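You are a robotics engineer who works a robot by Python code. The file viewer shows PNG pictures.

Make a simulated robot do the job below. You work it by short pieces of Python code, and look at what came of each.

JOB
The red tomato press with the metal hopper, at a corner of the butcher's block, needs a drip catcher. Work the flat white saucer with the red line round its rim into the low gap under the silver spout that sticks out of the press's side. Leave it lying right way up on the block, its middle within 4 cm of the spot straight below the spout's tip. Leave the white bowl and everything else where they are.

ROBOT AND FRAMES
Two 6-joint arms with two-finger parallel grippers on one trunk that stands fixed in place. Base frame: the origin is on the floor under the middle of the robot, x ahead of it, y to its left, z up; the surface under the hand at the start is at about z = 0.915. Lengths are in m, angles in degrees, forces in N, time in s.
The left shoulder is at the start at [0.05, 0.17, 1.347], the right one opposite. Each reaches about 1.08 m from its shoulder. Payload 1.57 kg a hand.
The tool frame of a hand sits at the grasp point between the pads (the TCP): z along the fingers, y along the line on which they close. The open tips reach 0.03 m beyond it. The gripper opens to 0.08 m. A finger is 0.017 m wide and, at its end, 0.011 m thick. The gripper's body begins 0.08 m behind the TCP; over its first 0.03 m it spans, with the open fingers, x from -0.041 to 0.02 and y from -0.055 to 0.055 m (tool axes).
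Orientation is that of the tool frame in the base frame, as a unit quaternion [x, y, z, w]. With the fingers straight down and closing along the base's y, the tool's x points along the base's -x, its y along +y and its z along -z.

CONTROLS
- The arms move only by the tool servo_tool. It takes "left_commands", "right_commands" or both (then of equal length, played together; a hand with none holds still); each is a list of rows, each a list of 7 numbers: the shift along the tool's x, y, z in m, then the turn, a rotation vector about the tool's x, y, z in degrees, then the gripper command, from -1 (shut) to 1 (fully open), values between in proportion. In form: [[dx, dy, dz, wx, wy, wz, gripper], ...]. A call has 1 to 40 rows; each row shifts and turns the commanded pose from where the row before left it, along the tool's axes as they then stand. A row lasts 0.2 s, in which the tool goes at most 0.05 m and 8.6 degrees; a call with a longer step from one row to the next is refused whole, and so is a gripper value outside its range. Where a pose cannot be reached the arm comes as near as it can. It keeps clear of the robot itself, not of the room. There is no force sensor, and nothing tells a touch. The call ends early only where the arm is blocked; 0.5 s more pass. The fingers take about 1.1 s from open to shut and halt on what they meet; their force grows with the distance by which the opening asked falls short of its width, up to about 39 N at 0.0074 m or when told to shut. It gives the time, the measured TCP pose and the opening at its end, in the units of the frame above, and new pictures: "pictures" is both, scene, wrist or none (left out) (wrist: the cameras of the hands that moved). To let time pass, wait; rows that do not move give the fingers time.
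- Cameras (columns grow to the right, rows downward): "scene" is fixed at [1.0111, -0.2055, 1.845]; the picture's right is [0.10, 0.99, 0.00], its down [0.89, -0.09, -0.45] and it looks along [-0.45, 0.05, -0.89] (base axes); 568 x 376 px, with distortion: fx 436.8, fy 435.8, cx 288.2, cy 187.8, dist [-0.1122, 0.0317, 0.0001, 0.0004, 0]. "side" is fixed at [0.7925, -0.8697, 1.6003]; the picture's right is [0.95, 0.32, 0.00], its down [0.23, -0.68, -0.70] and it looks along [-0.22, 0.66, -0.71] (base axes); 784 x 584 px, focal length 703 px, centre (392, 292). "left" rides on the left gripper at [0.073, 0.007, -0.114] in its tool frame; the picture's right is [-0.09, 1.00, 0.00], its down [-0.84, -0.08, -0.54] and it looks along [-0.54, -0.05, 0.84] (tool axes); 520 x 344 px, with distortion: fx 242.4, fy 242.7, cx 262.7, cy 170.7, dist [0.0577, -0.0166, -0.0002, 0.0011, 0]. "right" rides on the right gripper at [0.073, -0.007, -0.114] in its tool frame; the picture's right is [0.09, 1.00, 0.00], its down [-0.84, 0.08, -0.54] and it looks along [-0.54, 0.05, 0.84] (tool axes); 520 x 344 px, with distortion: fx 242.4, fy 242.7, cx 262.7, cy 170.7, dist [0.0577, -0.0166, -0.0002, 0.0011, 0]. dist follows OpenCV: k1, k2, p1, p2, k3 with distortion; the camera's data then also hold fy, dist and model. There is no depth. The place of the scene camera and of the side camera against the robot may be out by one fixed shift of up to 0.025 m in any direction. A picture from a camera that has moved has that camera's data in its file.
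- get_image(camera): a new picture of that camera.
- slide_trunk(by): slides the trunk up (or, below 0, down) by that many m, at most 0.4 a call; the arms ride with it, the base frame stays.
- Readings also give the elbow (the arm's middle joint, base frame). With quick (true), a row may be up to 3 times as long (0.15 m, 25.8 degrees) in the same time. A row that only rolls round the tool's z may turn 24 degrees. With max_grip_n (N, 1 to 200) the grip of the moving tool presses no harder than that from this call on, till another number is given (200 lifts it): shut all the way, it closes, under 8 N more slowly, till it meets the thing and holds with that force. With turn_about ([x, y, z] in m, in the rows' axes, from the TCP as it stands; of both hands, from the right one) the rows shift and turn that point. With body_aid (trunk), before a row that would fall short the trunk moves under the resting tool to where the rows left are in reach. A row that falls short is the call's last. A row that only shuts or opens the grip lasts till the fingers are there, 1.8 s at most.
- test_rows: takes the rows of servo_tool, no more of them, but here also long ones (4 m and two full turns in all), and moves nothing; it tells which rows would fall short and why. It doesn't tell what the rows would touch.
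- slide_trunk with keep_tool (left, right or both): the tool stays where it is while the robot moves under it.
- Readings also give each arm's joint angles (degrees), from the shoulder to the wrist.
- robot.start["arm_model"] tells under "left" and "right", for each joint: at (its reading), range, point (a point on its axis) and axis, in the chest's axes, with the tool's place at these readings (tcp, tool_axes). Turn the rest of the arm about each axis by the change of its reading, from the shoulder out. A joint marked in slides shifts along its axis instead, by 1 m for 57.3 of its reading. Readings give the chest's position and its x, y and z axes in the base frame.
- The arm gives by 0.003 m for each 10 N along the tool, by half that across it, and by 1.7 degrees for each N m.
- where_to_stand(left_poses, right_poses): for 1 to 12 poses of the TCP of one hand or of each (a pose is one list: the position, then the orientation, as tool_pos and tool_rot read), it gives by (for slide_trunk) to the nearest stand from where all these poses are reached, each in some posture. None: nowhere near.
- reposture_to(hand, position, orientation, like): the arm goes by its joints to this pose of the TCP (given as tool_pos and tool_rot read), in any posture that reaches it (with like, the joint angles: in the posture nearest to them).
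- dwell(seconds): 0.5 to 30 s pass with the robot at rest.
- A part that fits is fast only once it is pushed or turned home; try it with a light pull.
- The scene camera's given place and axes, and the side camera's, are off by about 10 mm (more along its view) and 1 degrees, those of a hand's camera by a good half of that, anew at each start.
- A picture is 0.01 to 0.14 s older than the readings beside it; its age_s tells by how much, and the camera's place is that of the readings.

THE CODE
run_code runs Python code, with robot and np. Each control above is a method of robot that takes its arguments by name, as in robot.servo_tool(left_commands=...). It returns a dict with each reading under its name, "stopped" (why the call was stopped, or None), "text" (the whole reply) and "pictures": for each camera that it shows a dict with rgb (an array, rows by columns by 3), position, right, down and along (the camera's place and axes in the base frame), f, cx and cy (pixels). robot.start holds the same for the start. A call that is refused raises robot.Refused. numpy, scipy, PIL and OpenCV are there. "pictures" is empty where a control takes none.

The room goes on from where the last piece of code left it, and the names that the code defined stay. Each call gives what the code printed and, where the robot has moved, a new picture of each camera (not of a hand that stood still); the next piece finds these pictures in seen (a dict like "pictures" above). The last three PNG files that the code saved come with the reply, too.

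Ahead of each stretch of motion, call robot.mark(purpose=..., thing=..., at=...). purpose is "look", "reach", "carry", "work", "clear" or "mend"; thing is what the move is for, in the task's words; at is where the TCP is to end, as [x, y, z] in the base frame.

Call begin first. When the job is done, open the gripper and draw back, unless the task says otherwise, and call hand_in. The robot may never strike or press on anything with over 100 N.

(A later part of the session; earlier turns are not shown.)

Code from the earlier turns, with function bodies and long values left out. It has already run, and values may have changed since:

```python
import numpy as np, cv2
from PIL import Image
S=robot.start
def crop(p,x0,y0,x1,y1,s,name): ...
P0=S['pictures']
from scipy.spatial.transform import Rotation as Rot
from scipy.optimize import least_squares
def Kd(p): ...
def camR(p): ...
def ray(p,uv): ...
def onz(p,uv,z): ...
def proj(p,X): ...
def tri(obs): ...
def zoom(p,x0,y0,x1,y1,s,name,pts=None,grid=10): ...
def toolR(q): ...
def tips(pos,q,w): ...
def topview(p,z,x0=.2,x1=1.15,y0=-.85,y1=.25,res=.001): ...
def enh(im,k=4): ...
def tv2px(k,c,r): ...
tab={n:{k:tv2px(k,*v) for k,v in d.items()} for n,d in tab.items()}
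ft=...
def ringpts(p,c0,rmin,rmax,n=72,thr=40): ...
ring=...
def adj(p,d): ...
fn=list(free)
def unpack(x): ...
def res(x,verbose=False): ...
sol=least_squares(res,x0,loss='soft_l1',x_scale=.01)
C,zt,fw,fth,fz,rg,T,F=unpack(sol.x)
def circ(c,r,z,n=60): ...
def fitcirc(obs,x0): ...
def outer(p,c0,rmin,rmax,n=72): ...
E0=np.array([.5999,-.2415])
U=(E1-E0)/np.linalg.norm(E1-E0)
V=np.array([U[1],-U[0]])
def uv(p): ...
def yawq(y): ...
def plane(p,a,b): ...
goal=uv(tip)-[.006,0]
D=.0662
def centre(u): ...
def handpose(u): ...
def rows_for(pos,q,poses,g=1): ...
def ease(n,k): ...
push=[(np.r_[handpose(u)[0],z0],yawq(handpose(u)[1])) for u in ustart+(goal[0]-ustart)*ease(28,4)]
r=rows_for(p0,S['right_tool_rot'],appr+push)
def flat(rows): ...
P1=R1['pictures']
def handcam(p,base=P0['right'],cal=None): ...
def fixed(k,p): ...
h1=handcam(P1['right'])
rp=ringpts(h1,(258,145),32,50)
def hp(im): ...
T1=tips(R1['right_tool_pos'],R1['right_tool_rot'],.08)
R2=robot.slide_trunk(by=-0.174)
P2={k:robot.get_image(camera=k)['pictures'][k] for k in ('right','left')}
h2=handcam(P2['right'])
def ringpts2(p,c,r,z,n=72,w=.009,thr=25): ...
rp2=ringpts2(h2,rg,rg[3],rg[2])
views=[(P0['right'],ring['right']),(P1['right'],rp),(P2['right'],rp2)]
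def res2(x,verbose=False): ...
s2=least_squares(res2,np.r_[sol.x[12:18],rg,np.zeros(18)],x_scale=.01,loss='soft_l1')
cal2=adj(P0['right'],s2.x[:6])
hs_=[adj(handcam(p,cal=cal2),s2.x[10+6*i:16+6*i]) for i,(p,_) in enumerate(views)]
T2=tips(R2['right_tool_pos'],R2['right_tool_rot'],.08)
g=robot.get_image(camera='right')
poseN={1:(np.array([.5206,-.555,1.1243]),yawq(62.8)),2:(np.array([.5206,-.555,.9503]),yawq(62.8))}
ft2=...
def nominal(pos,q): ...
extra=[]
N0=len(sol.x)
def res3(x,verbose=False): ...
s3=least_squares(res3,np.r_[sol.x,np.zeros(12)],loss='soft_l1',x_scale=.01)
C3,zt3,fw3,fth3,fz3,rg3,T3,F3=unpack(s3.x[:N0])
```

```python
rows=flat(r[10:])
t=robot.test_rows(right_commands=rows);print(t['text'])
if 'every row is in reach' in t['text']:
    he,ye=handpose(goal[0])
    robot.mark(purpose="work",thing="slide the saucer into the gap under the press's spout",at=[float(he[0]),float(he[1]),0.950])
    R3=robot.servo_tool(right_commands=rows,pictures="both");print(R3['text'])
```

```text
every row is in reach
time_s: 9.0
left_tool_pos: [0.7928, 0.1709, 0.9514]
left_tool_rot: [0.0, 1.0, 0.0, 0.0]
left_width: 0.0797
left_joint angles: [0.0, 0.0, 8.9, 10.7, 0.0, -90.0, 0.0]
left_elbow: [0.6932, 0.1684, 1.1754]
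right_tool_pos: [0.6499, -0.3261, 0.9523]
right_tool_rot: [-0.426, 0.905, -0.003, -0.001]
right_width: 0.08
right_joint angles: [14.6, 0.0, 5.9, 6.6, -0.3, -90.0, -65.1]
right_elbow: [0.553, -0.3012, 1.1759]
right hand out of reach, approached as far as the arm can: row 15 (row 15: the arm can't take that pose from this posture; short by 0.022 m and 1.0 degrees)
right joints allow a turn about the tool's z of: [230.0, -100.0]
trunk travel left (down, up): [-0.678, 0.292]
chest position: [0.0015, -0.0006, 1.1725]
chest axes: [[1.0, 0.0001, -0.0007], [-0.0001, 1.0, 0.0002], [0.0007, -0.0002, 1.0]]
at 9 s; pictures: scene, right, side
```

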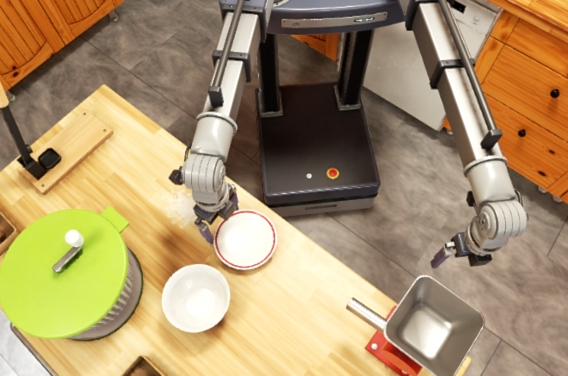

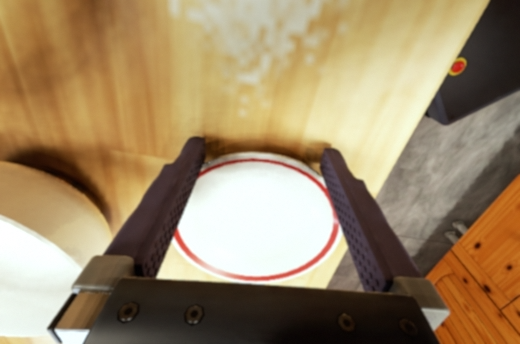

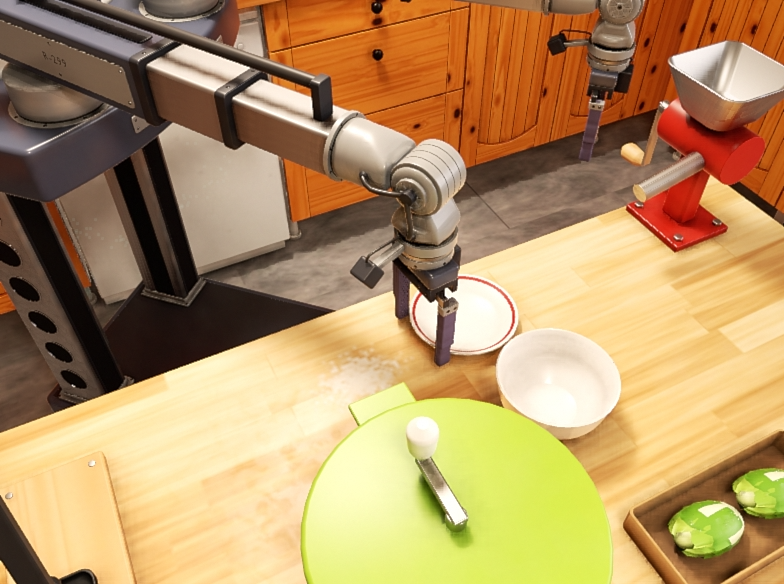

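```python
def findsaucer(p,guess,z=.9297):
    c=np.array(guess[:2])
    for it in range(3):
        pts=ringpts2(p,c,.0642,z);W=onz(p,pts,z)
        s=least_squares(lambda x:np.linalg.norm(W[:,:2]-x[:2],axis=1)-x[2],[*c,.064],loss='soft_l1',f_scale=.001);c=s.x[:2]
    return s.x,len(pts)
C=C3
p3=np.array(R3['right_tool_pos']);q3=R3['right_tool_rot']
dx=-toolR(q3)[:,0];y3=np.degrees(np.arctan2(dx[1],dx[0]));gs=p3[:2]+D*dx[:2]
print('yaw',y3,'expected saucer',gs,uv(gs),'row14',push[13][0],'row15',push[14][0])
for k,p in (('hand',handcam(seen['right'])),('scene',fixed('scene',seen['scene'])),('side',fixed('side',seen['side']))):
    try: print(k,findsaucer(p,gs))
    except Exception as e: print(k,e)
u3=uv(gs)[0]
def rest(n,k=3,dz=0):
    poses=[(np.r_[handpose(u)[0],p3[2]],yawq(handpose(u)[1])) for u in u3+(goal[0]-u3)*ease(n,k)]
    return flat(rows_for(p3,yawq(y3),poses))
for n in (14,15,16):
    print(n,robot.test_rows(right_commands=rest(n))['text'])
rr=rest(15);print(np.array(rr).round(4))
for wx,wy in ((.3,0),(-.3,0),(0,.3),(0,-.3),(.1,0),(-.1,0),(0,.1),(0,-.1)):
    a=[list(x) for x in rr];a[0][3]=wx;a[0][4]=wy;print(wx,wy,robot.test_rows(right_commands=a)['text'])
for dz in (.0005,.001,.002,-.0005,-.001,-.002):
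    a=[list(x) for x in rr];a[0][2]=dz;print(dz,robot.test_rows(right_commands=a)['text'])
print(toolR(q3))
```

```text
yaw 50.413870395545246 expected saucer [ 0.6921 -0.2751] [0.0407 0.0893] row14 [ 0.6505 -0.3278  1.1243] row15 [ 0.6632 -0.3106  1.1243]
hand (array([ 0.6901, -0.2799,  0.0641]), 43)
scene (array([ 0.6903, -0.2784,  0.0643]), 57)
side (array([ 0.6908, -0.2781,  0.0644]), 46)
14 right hand would fall short: row 2 (row 2: the arm can't take that pose from this posture; short by 0.012 m and 1.0 degrees; no clear posture reaches the last pose from here; with body_aid the robot looks for a place from which the rows are in reach)
15 right hand would fall short: row 2 (row 2: the arm can't take that pose from this posture; short by 0.011 m and 1.0 degrees; no clear posture reaches the last pose from here; with body_aid the robot looks for a place from which the rows are in reach)
16 right hand would fall short: row 2, 16 (row 2: the arm can't take that pose from this posture; short by 0.01 m and 1.0 degrees; no clear posture reaches the last pose from here; with body_aid the robot looks for a place from which the rows are in reach)
[[-0.0052 -0.0012  0.      0.      0.      0.2611  1.    ]
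 [-0.0107  0.0006  0.      0.      0.      0.5721  1.    ]
 [-0.016   0.0009  0.      0.      0.      0.8597  1.    ]
 [-0.0213  0.0011  0.      0.      0.      1.1484  1.    ]
 [-0.0213  0.0011  0.      0.      0.      1.1501  1.    ]
 [-0.0212  0.0009  0.      0.      0.      0.9249  1.    ]
 [-0.0212 -0.      0.      0.      0.      0.      1.    ]
 [-0.0212  0.      0.      0.      0.      0.      1.    ]
 [-0.0212  0.      0.      0.      0.      0.      1.    ]
 [-0.0212  0.      0.      0.      0.      0.      1.    ]
 [-0.0212 -0.      0.      0.      0.      0.      1.    ]
 [-0.0212  0.      0.      0.      0.      0.      1.    ]
 [-0.0159 -0.      0.      0.      0.      0.      1.    ]
 [-0.0106  0.      0.      0.      0.      0.      1.    ]
 [-0.0053 -0.      0.      0.      0.      0.      1.    ]]
0.3 0 right hand would fall short: row 2 (row 2: the arm can't take that pose from this posture; short by 0.011 m and 1.0 degrees; no clear posture reaches the last pose from here; with body_aid the robot looks for a place from which the rows are in reach)
-0.3 0 right hand would fall short: row 2 (row 2: the arm can't take that pose from this posture; short by 0.011 m and 1.0 degrees; no clear posture reaches the last pose from here; with body_aid the robot looks for a place from which the rows are in reach)
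0 0.3 right hand would fall short: row 2 (row 2: the arm can't take that pose from this posture; short by 0.011 m and 1.0 degrees; no clear posture reaches the last pose from here; with body_aid the robot looks for a place from which the rows are in reach)
0 -0.3 right hand would fall short: row 2, 13 (row 2: the arm can't take that pose from this posture; short by 0.011 m and 1.0 degrees; no clear posture reaches the last pose from here; with body_aid the robot looks for a place from which the rows are in reach)
0.1 0 right hand would fall short: row 2 (row 2: the arm can't take that pose from this posture; short by 0.011 m and 1.0 degrees; no clear posture reaches the last pose from here; with body_aid the robot looks for a place from which the rows are in reach)
-0.1 0 right hand would fall short: row 2 (row 2: the arm can't take that pose from this posture; short by 0.011 m and 1.0 degrees; no clear posture reaches the last pose from here; with body_aid the robot looks for a place from which the rows are in reach)
0 0.1 right hand would fall short: row 2 (row 2: the arm can't take that pose from this posture; short by 0.011 m and 1.0 degrees; no clear posture reaches the last pose from here; with body_aid the robot looks for a place from which the rows are in reach)
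0 -0.1 right hand would fall short: row 2, 14 (row 2: the arm can't take that pose from this posture; short by 0.011 m and 1.0 degrees; no clear posture reaches the last pose from here; with body_aid the robot looks for a place from which the rows are in reach)
0.0005 right hand would fall short: row 4 (row 4: the arm can't take that pose from this posture; short by 0.012 m and 1.0 degrees; no clear posture reaches the last pose from here; with body_aid the robot looks for a place from which the rows are in reach)
0.001 right hand would fall short: row 12 (row 12: the arm can't take that pose from this posture; short by 0.021 m and 0.0 degrees; no clear posture reaches the last pose from here; with body_aid the robot looks for a place from which the rows are in reach)
0.002 right hand would fall short: row 14 (row 14: the arm can't take that pose from this posture; short by 0.01 m and 0.0 degrees; no clear posture reaches the last pose from here; with body_aid the robot looks for a place from which the rows are in reach)
-0.0005 right hand would fall short: row 1, 14 (row 1: the arm can't take that pose from this posture; short by 0.005 m and 0.0 degrees; no clear posture reaches the last pose from here; with body_aid the robot looks for a place from which the rows are in reach)
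-0.001 right hand would fall short: row 1, 14 (row 1: the arm can't take that pose from this posture; short by 0.006 m and 0.0 degrees; no clear posture reaches the last pose from here; with body_aid the robot looks for a place from which the rows are in reach)
-0.002 right hand would fall short: row 1, 14 (row 1: the arm can't take that pose from this posture; short by 0.006 m and 0.0 degrees; no clear posture reaches the last pose from here; it does with the tool turned by [15.0, 0.0, 0.0] degrees about the base axes; with body_aid the robot looks for a place from which the rows are in reach)
[[-0.6372 -0.7707  0.0007]
 [-0.7707  0.6372 -0.0063]
 [ 0.0044 -0.0046 -1.    ]]
at 9 s; pictures: scene, side
```

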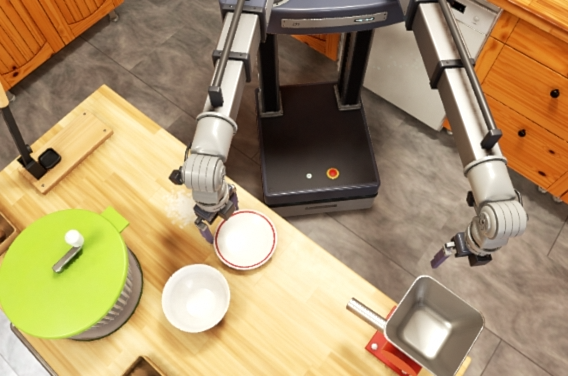

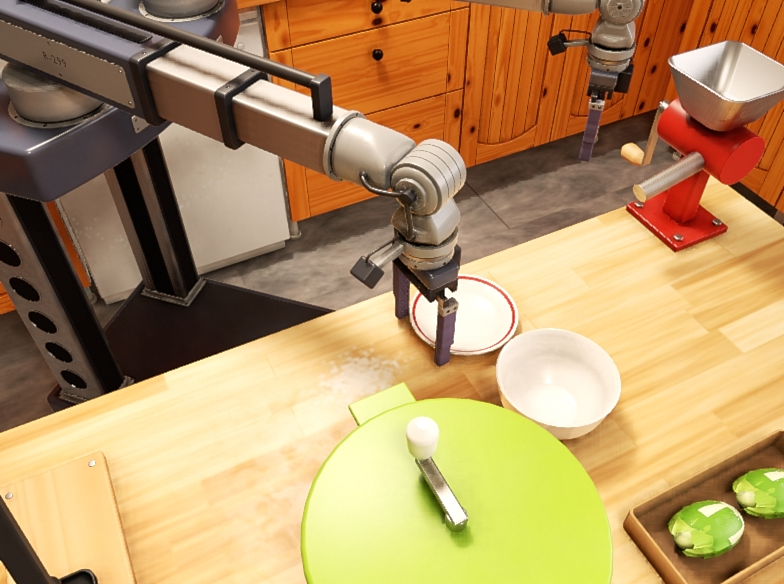

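```python
import re
def variant(rr,dz,sl):
    a=[list(x) for x in rr]
    for x in a: x[2]=-x[0]*sl
    a[0][2]+=dz
    return a
def firstfail(rows):
    t=robot.test_rows(right_commands=rows)['text']
    if 'every row' in t: return 'ok'
    return re.search(r'short: row ([\d, ]+)',t).group(1).replace(' ','')
dzs=(0,.0003,.0006,.001,.0015,.002,.0025,.003)
print('     ',dzs)
for sl in (-.004,-.002,0,.002,.004,.006):
    print(sl,[firstfail(variant(rr,dz,sl)) for dz in dzs])
```

```text
(0, 0.0003, 0.0006, 0.001, 0.0015, 0.002, 0.0025, 0.003)
-0.004 ['2,13', '2,13', '4,14', '8', '8', '12', '13', '13']
-0.002 ['2', '2', '4', '12', '13', '14', '14', 'ok']
0 ['2', '2', '4', '12', '13', '14', '14', 'ok']
0.002 ['2', '2', '4', '12', '13', '14', '14', 'ok']
0.004 ['2', '2', '13', '14', 'ok', 'ok', 'ok', 'ok']
0.006 ['2', '4', '13', '14', 'ok', 'ok', 'ok', 'ok']
at 9 s; pictures: scene, side
```

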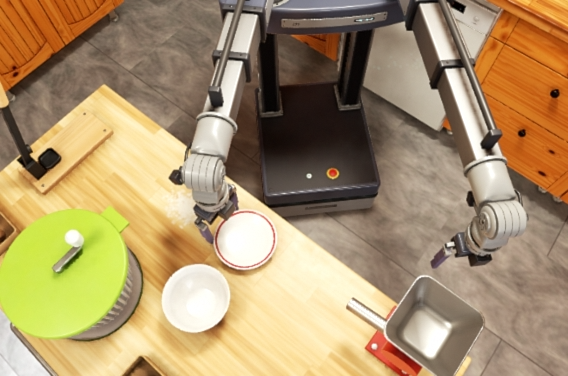

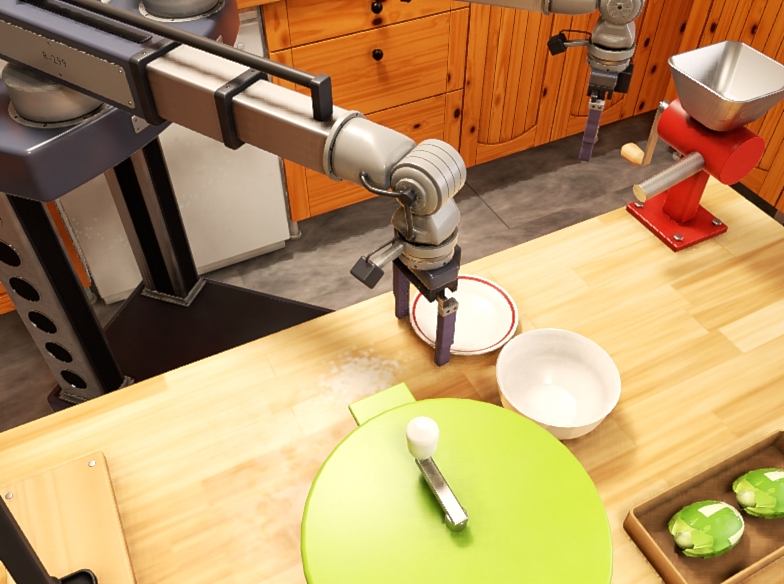

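```python
print('pure z',[(dz,firstfail([[0,0,dz,0,0,0,1]])) for dz in (-.005,-.003,-.002,-.001,0,.001,.002,.003,.004,.005,.006,.008)])
print('z with 2 cm',[(dz,firstfail([[-.02,0,dz,0,0,0,1]])) for dz in (-.005,-.003,-.002,-.001,0,.001,.002,.003,.004,.005,.006,.008)])
dzs=(.0015,.002,.003,.004,.005,.006,.007)
print('     ',dzs)
for sl in (0,.004,.008,.012,.016):
    print(sl,[firstfail(variant(rr,dz,sl)) for dz in dzs])
```

```text
pure z [(-0.005, '1'), (-0.003, '1'), (-0.002, '1'), (-0.001, '1'), (0, 'ok'), (0.001, 'ok'), (0.002, 'ok'), (0.003, 'ok'), (0.004, 'ok'), (0.005, 'ok'), (0.006, '1'), (0.008, '1')]
z with 2 cm [(-0.005, '1'), (-0.003, '1'), (-0.002, '1'), (-0.001, '1'), (0, 'ok'), (0.001, 'ok'), (0.002, 'ok'), (0.003, 'ok'), (0.004, 'ok'), (0.005, '1'), (0.006, '1'), (0.008, '1')]
      (0.0015, 0.002, 0.003, 0.004, 0.005, 0.006, 0.007)
0 ['13', '14', 'ok', 'ok', '1,14', '1,14', '1,14']
0.004 ['ok', 'ok', 'ok', 'ok', '1', '1', '1']
0.008 ['ok', 'ok', 'ok', 'ok', '1', '1', '1']
0.012 ['ok', 'ok', 'ok', '5', '1', '1', '1']
0.016 ['ok', 'ok', '11', '5', '1', '1', '1']
at 9 s; pictures: scene, side
```

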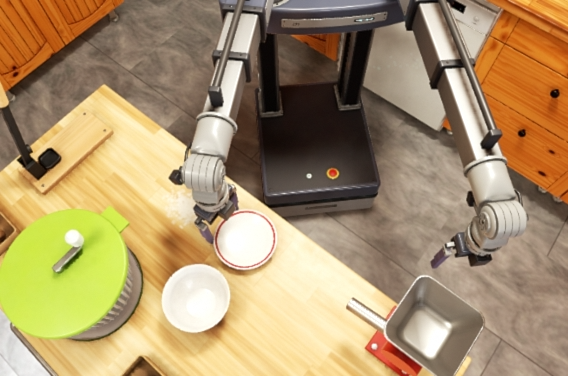

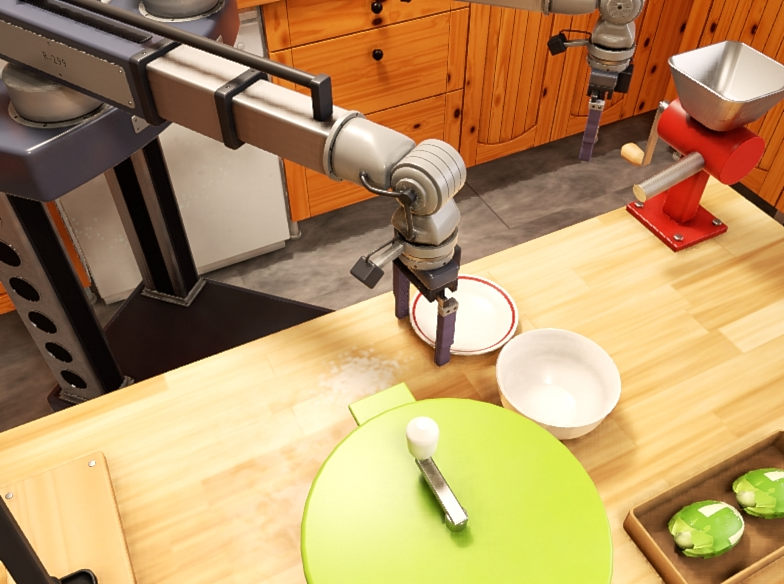

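```python
D=.0632
u3=uv(p3[:2]+D*dx[:2])[0]
rr=rest(15);rows=variant(rr,.0025,.007)
print(firstfail(rows),[firstfail(variant(rr,a,b)) for a,b in ((.0015,.007),(.0035,.007),(.0025,.003),(.0025,.011))])
if firstfail(rows)=='ok':
    he,ye=handpose(goal[0]);print(he,ye)
    robot.mark(purpose="work",thing="slide the saucer into the gap under the press's spout",at=[float(he[0]),float(he[1]),0.950])
    R4=robot.servo_tool(right_commands=rows,pictures="both");print(R4['text'])
```

```text
ok ['ok', 'ok', 'ok', 'ok']
[ 0.8247 -0.1366] 45.49770985102477
time_s: 12.4
left_tool_pos: [0.7936, 0.1694, 0.9521]
left_tool_rot: [0.0, 1.0, 0.0, 0.0]
left_width: 0.0797
left_joint angles: [0.0, 0.0, 8.9, 10.7, 0.0, -90.0, 0.0]
left_elbow: [0.6932, 0.1684, 1.1754]
right_tool_pos: [0.823, -0.1375, 0.9515]
right_tool_rot: [-0.387, 0.922, -0.002, -0.001]
right_width: 0.08
right_joint angles: [-2.5, 0.0, 10.4, 11.1, -0.2, -90.1, -43.0]
right_elbow: [0.721, -0.1388, 1.1748]
right joints allow a turn about the tool's z of: [210.0, -130.0]
trunk travel left (down, up): [-0.678, 0.292]
chest position: [0.0004, -0.0011, 1.1725]
chest axes: [[1.0, 0.0, -0.0009], [0.0, 1.0, 0.0], [0.0009, 0.0, 1.0]]
at 12 s; pictures: scene, right, side
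```

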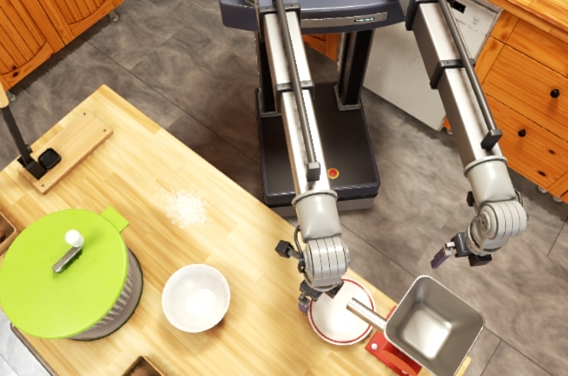

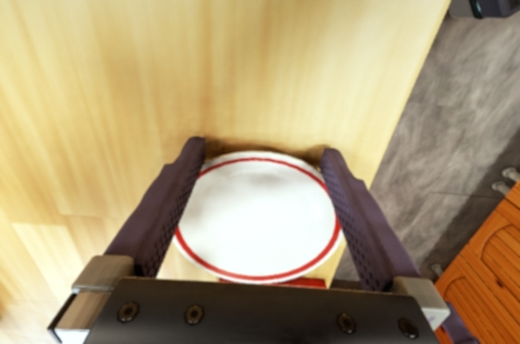

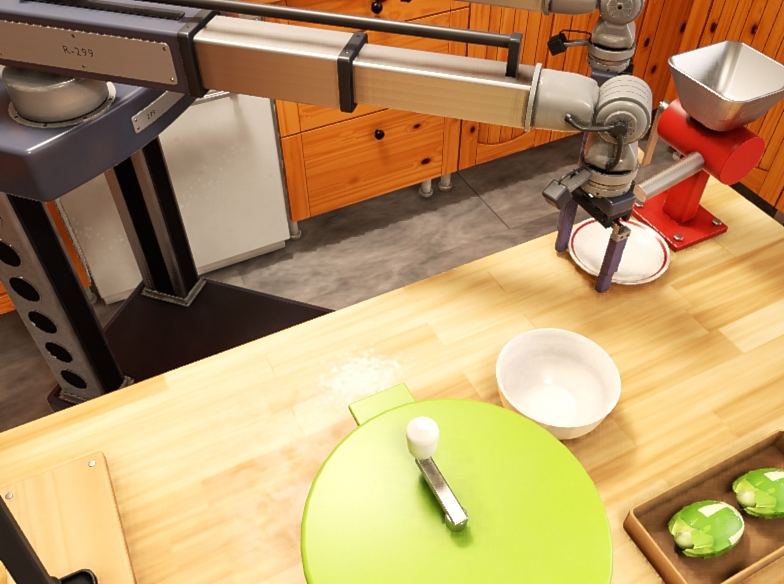

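```python
tip=F3[4];gs=E0+U*goal[0]+V*goal[1]
for k,p in (('hand',handcam(seen['right'])),('scene',fixed('scene',seen['scene'])),('side',fixed('side',seen['side']))):
    try:
        c,n=findsaucer(p,gs);print(k,c,n,'off by',np.linalg.norm(c[:2]-tip[:2]))
    except Exception as e: print(k,e)
steps=np.diff(np.r_[0,ease(5,2)])*.08
back=[[float(s),0,0,0,0,0,1] for s in steps]
for sl in (0,.007): print(sl,[firstfail(variant(back,dz,sl)) for dz in (-.003,-.002,-.001,0,.001,.002,.003)])
zoom(fixed('side',seen['side']),530,130,760,310,6,'a.png',pts=proj(C['side'],[[tip[0],tip[1],.915],tip]))
```

```text
hand [ 0.8656 -0.0937  0.0635] 42 off by 0.010018126843009697
scene [ 0.8677 -0.0918  0.0643] 35 off by 0.007168123171920446
side [ 0.8686 -0.0914  0.0644] 33 off by 0.006273086503827708
0 ['1', 'ok', 'ok', 'ok', '5', '3', '1']
0.007 ['1', 'ok', 'ok', 'ok', 'ok', '3', '1']
at 12 s; pictures: scene, side, a.png
```

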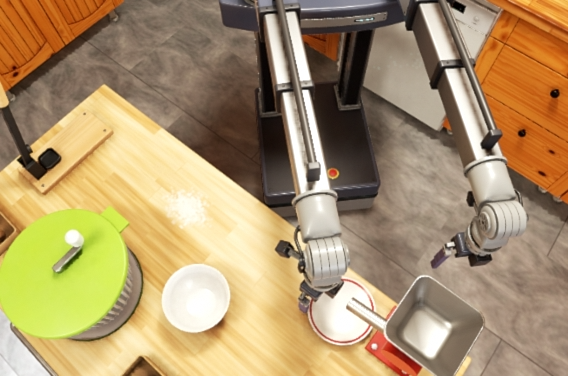

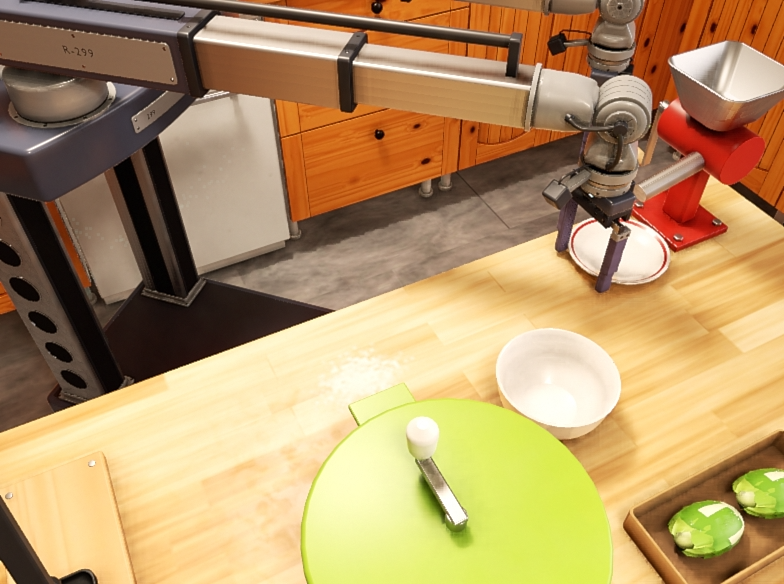

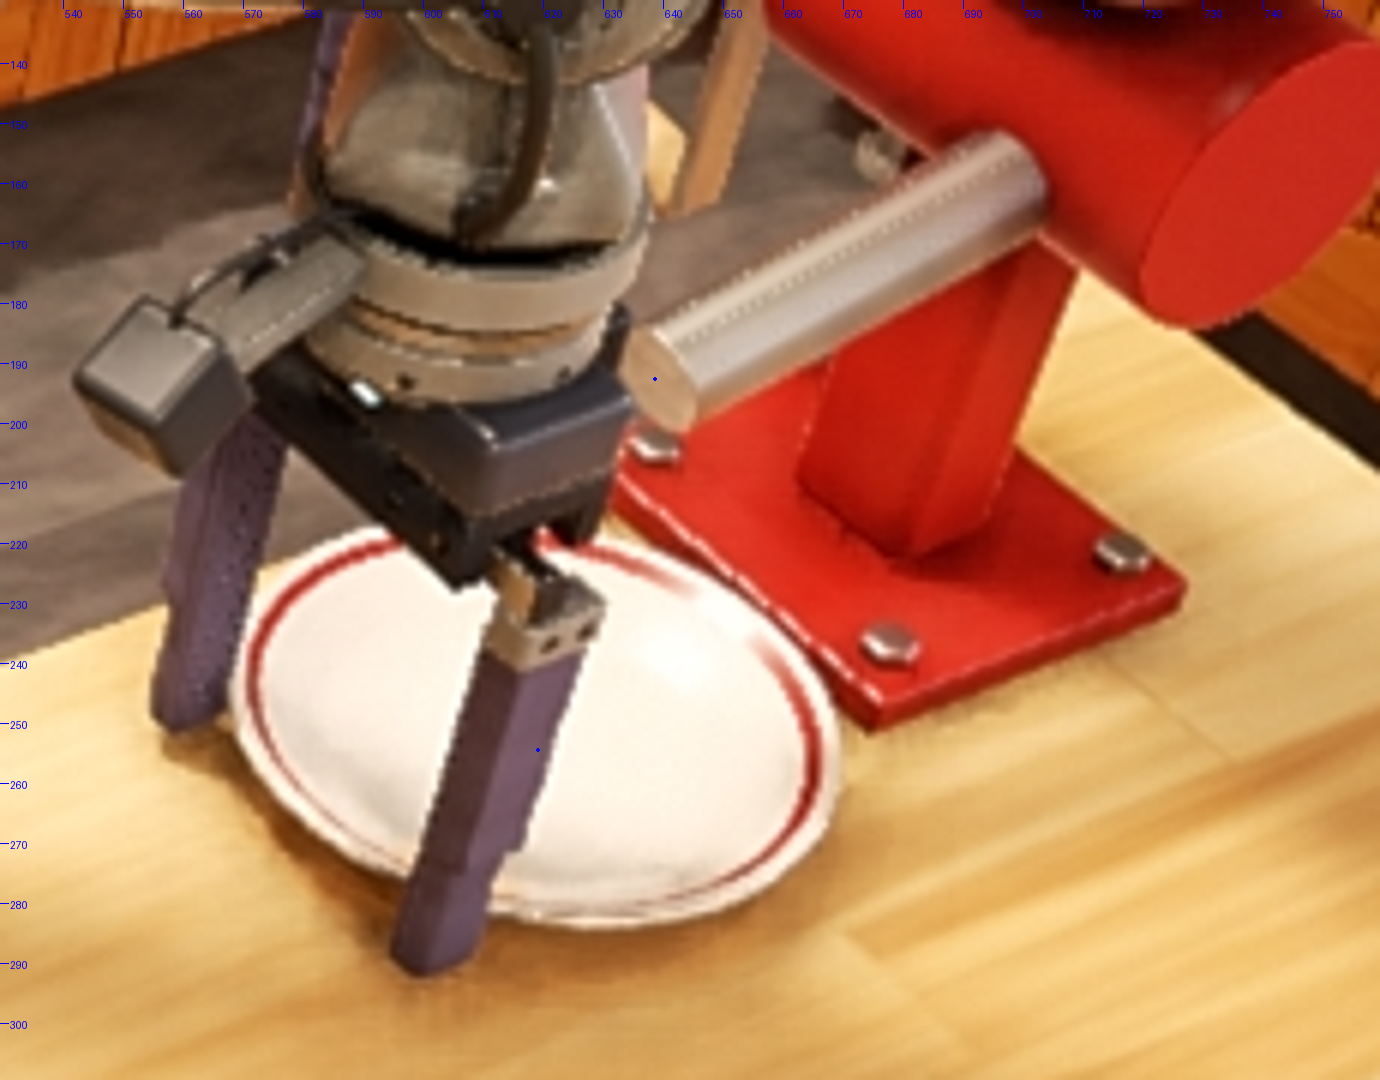

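```python
p4=np.array(R4['right_tool_pos']);end=p4-np.r_[U,0]*.08+[0,0,.12]
robot.mark(purpose="clear",thing="the saucer under the spout",at=[float(a) for a in end])
R5=robot.servo_tool(right_commands=variant(back,-.0005,.007));print(R5['text'])
R6=robot.slide_trunk(by=0.12);print(R6['text'])
```

```text
time_s: 13.8
left_tool_pos: [0.7936, 0.1692, 0.9517]
left_tool_rot: [0.0, 1.0, 0.0, 0.0]
left_width: 0.0797
left_joint angles: [0.0, 0.0, 8.9, 10.7, 0.0, -90.0, 0.0]
left_elbow: [0.6932, 0.1684, 1.1754]
right_tool_pos: [0.7678, -0.1959, 0.9515]
right_tool_rot: [-0.387, 0.922, -0.001, -0.001]
right_width: 0.08
right_joint angles: [2.0, 0.0, 8.7, 9.4, -0.1, -90.0, -47.5]
right_elbow: [0.6678, -0.1895, 1.1741]
right joints allow a turn about the tool's z of: [220.0, -120.0]
trunk travel left (down, up): [-0.678, 0.292]
chest position: [0.0004, -0.0012, 1.1721]
chest axes: [[1.0, 0.0001, -0.0009], [-0.0001, 1.0, 0.0001], [0.0009, -0.0001, 1.0]]
time_s: 15.5
left_tool_pos: [0.7922, 0.1699, 1.0728]
left_tool_rot: [0.0, 1.0, 0.0, 0.0]
left_width: 0.0797
left_joint angles: [0.0, 0.0, 8.9, 10.7, 0.0, -90.0, 0.0]
left_elbow: [0.6921, 0.1699, 1.2935]
right_tool_pos: [0.7655, -0.1951, 1.0733]
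right_tool_rot: [-0.387, 0.922, -0.002, -0.001]
right_width: 0.08
right_joint angles: [2.0, 0.0, 8.7, 9.4, -0.2, -90.0, -47.5]
right_elbow: [0.6648, -0.1926, 1.292]
trunk travel left (down, up): [-0.798, 0.172]
chest position: [0.0003, 0.0002, 1.2925]
chest axes: [[1.0, 0.0, -0.0006], [0.0, 1.0, 0.0], [0.0006, 0.0, 1.0]]
at 16 s; pictures: scene, right, left, side
```

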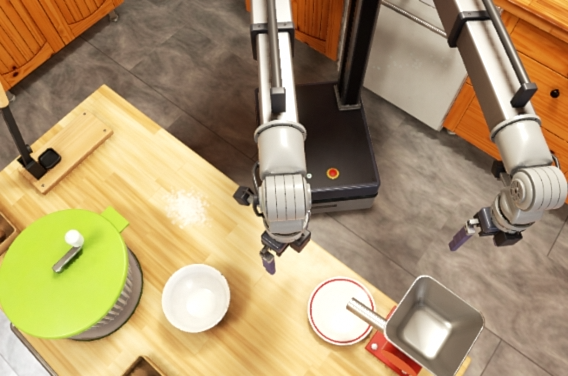

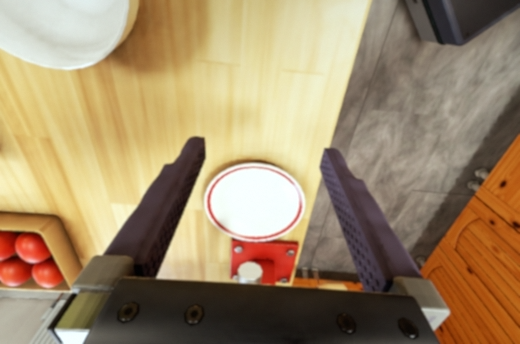

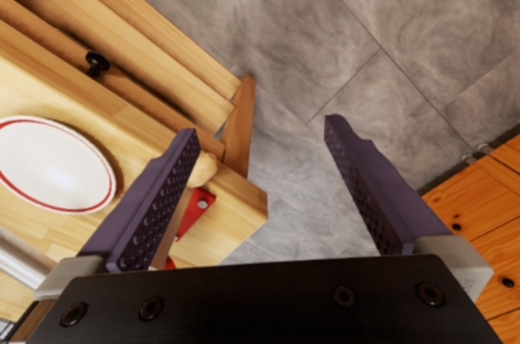

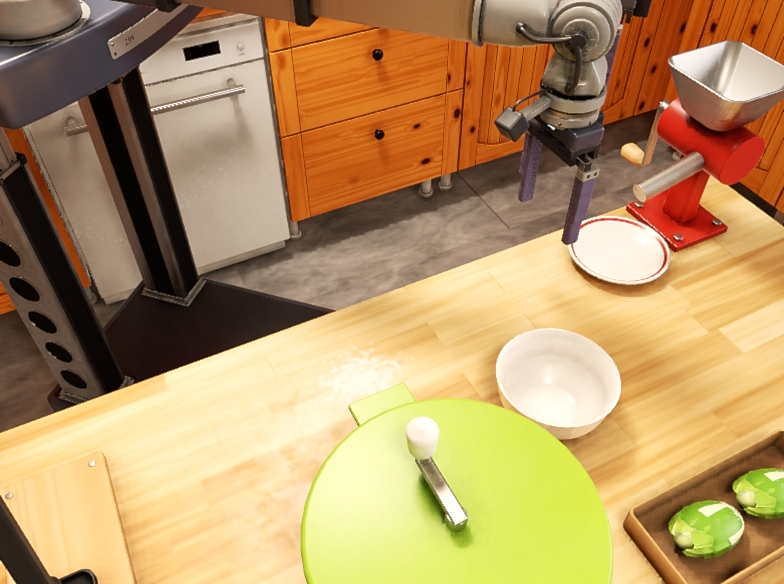

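```python
for k,p in (('hand',handcam(seen['right'])),('scene',fixed('scene',seen['scene'])),('side',fixed('side',seen['side']))):
    c,n=findsaucer(p,gs);print(k,c,n,'off by',np.linalg.norm(c[:2]-tip[:2]))
for k,n in (('scene','a'),('side','b')):
    d=np.abs(seen[k]['rgb'].astype(int)-P0[k]['rgb']).max(2)
    Image.fromarray(np.clip(d*3,0,255).astype('u1')).save(n+'.png')
```

```text
hand [ 0.8661 -0.0927  0.0641] 57 off by 0.009008477190287752
scene [ 0.8677 -0.0918  0.0644] 63 off by 0.007222537783845132
side [ 0.8686 -0.0915  0.0644] 35 off by 0.006338537771599559
at 16 s; pictures: a.png, b.png
```

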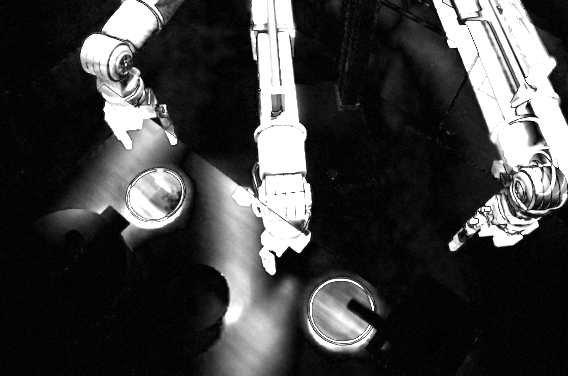

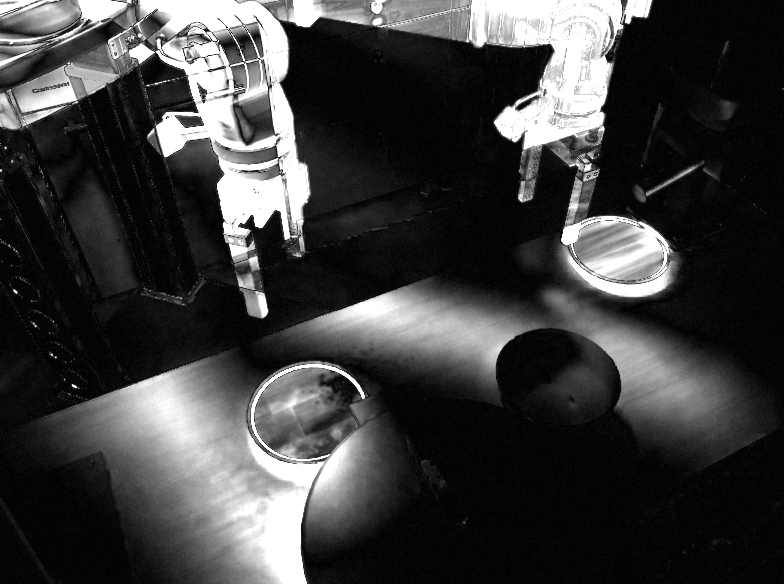

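Request:
hand_in()

```text
Handed in.
```

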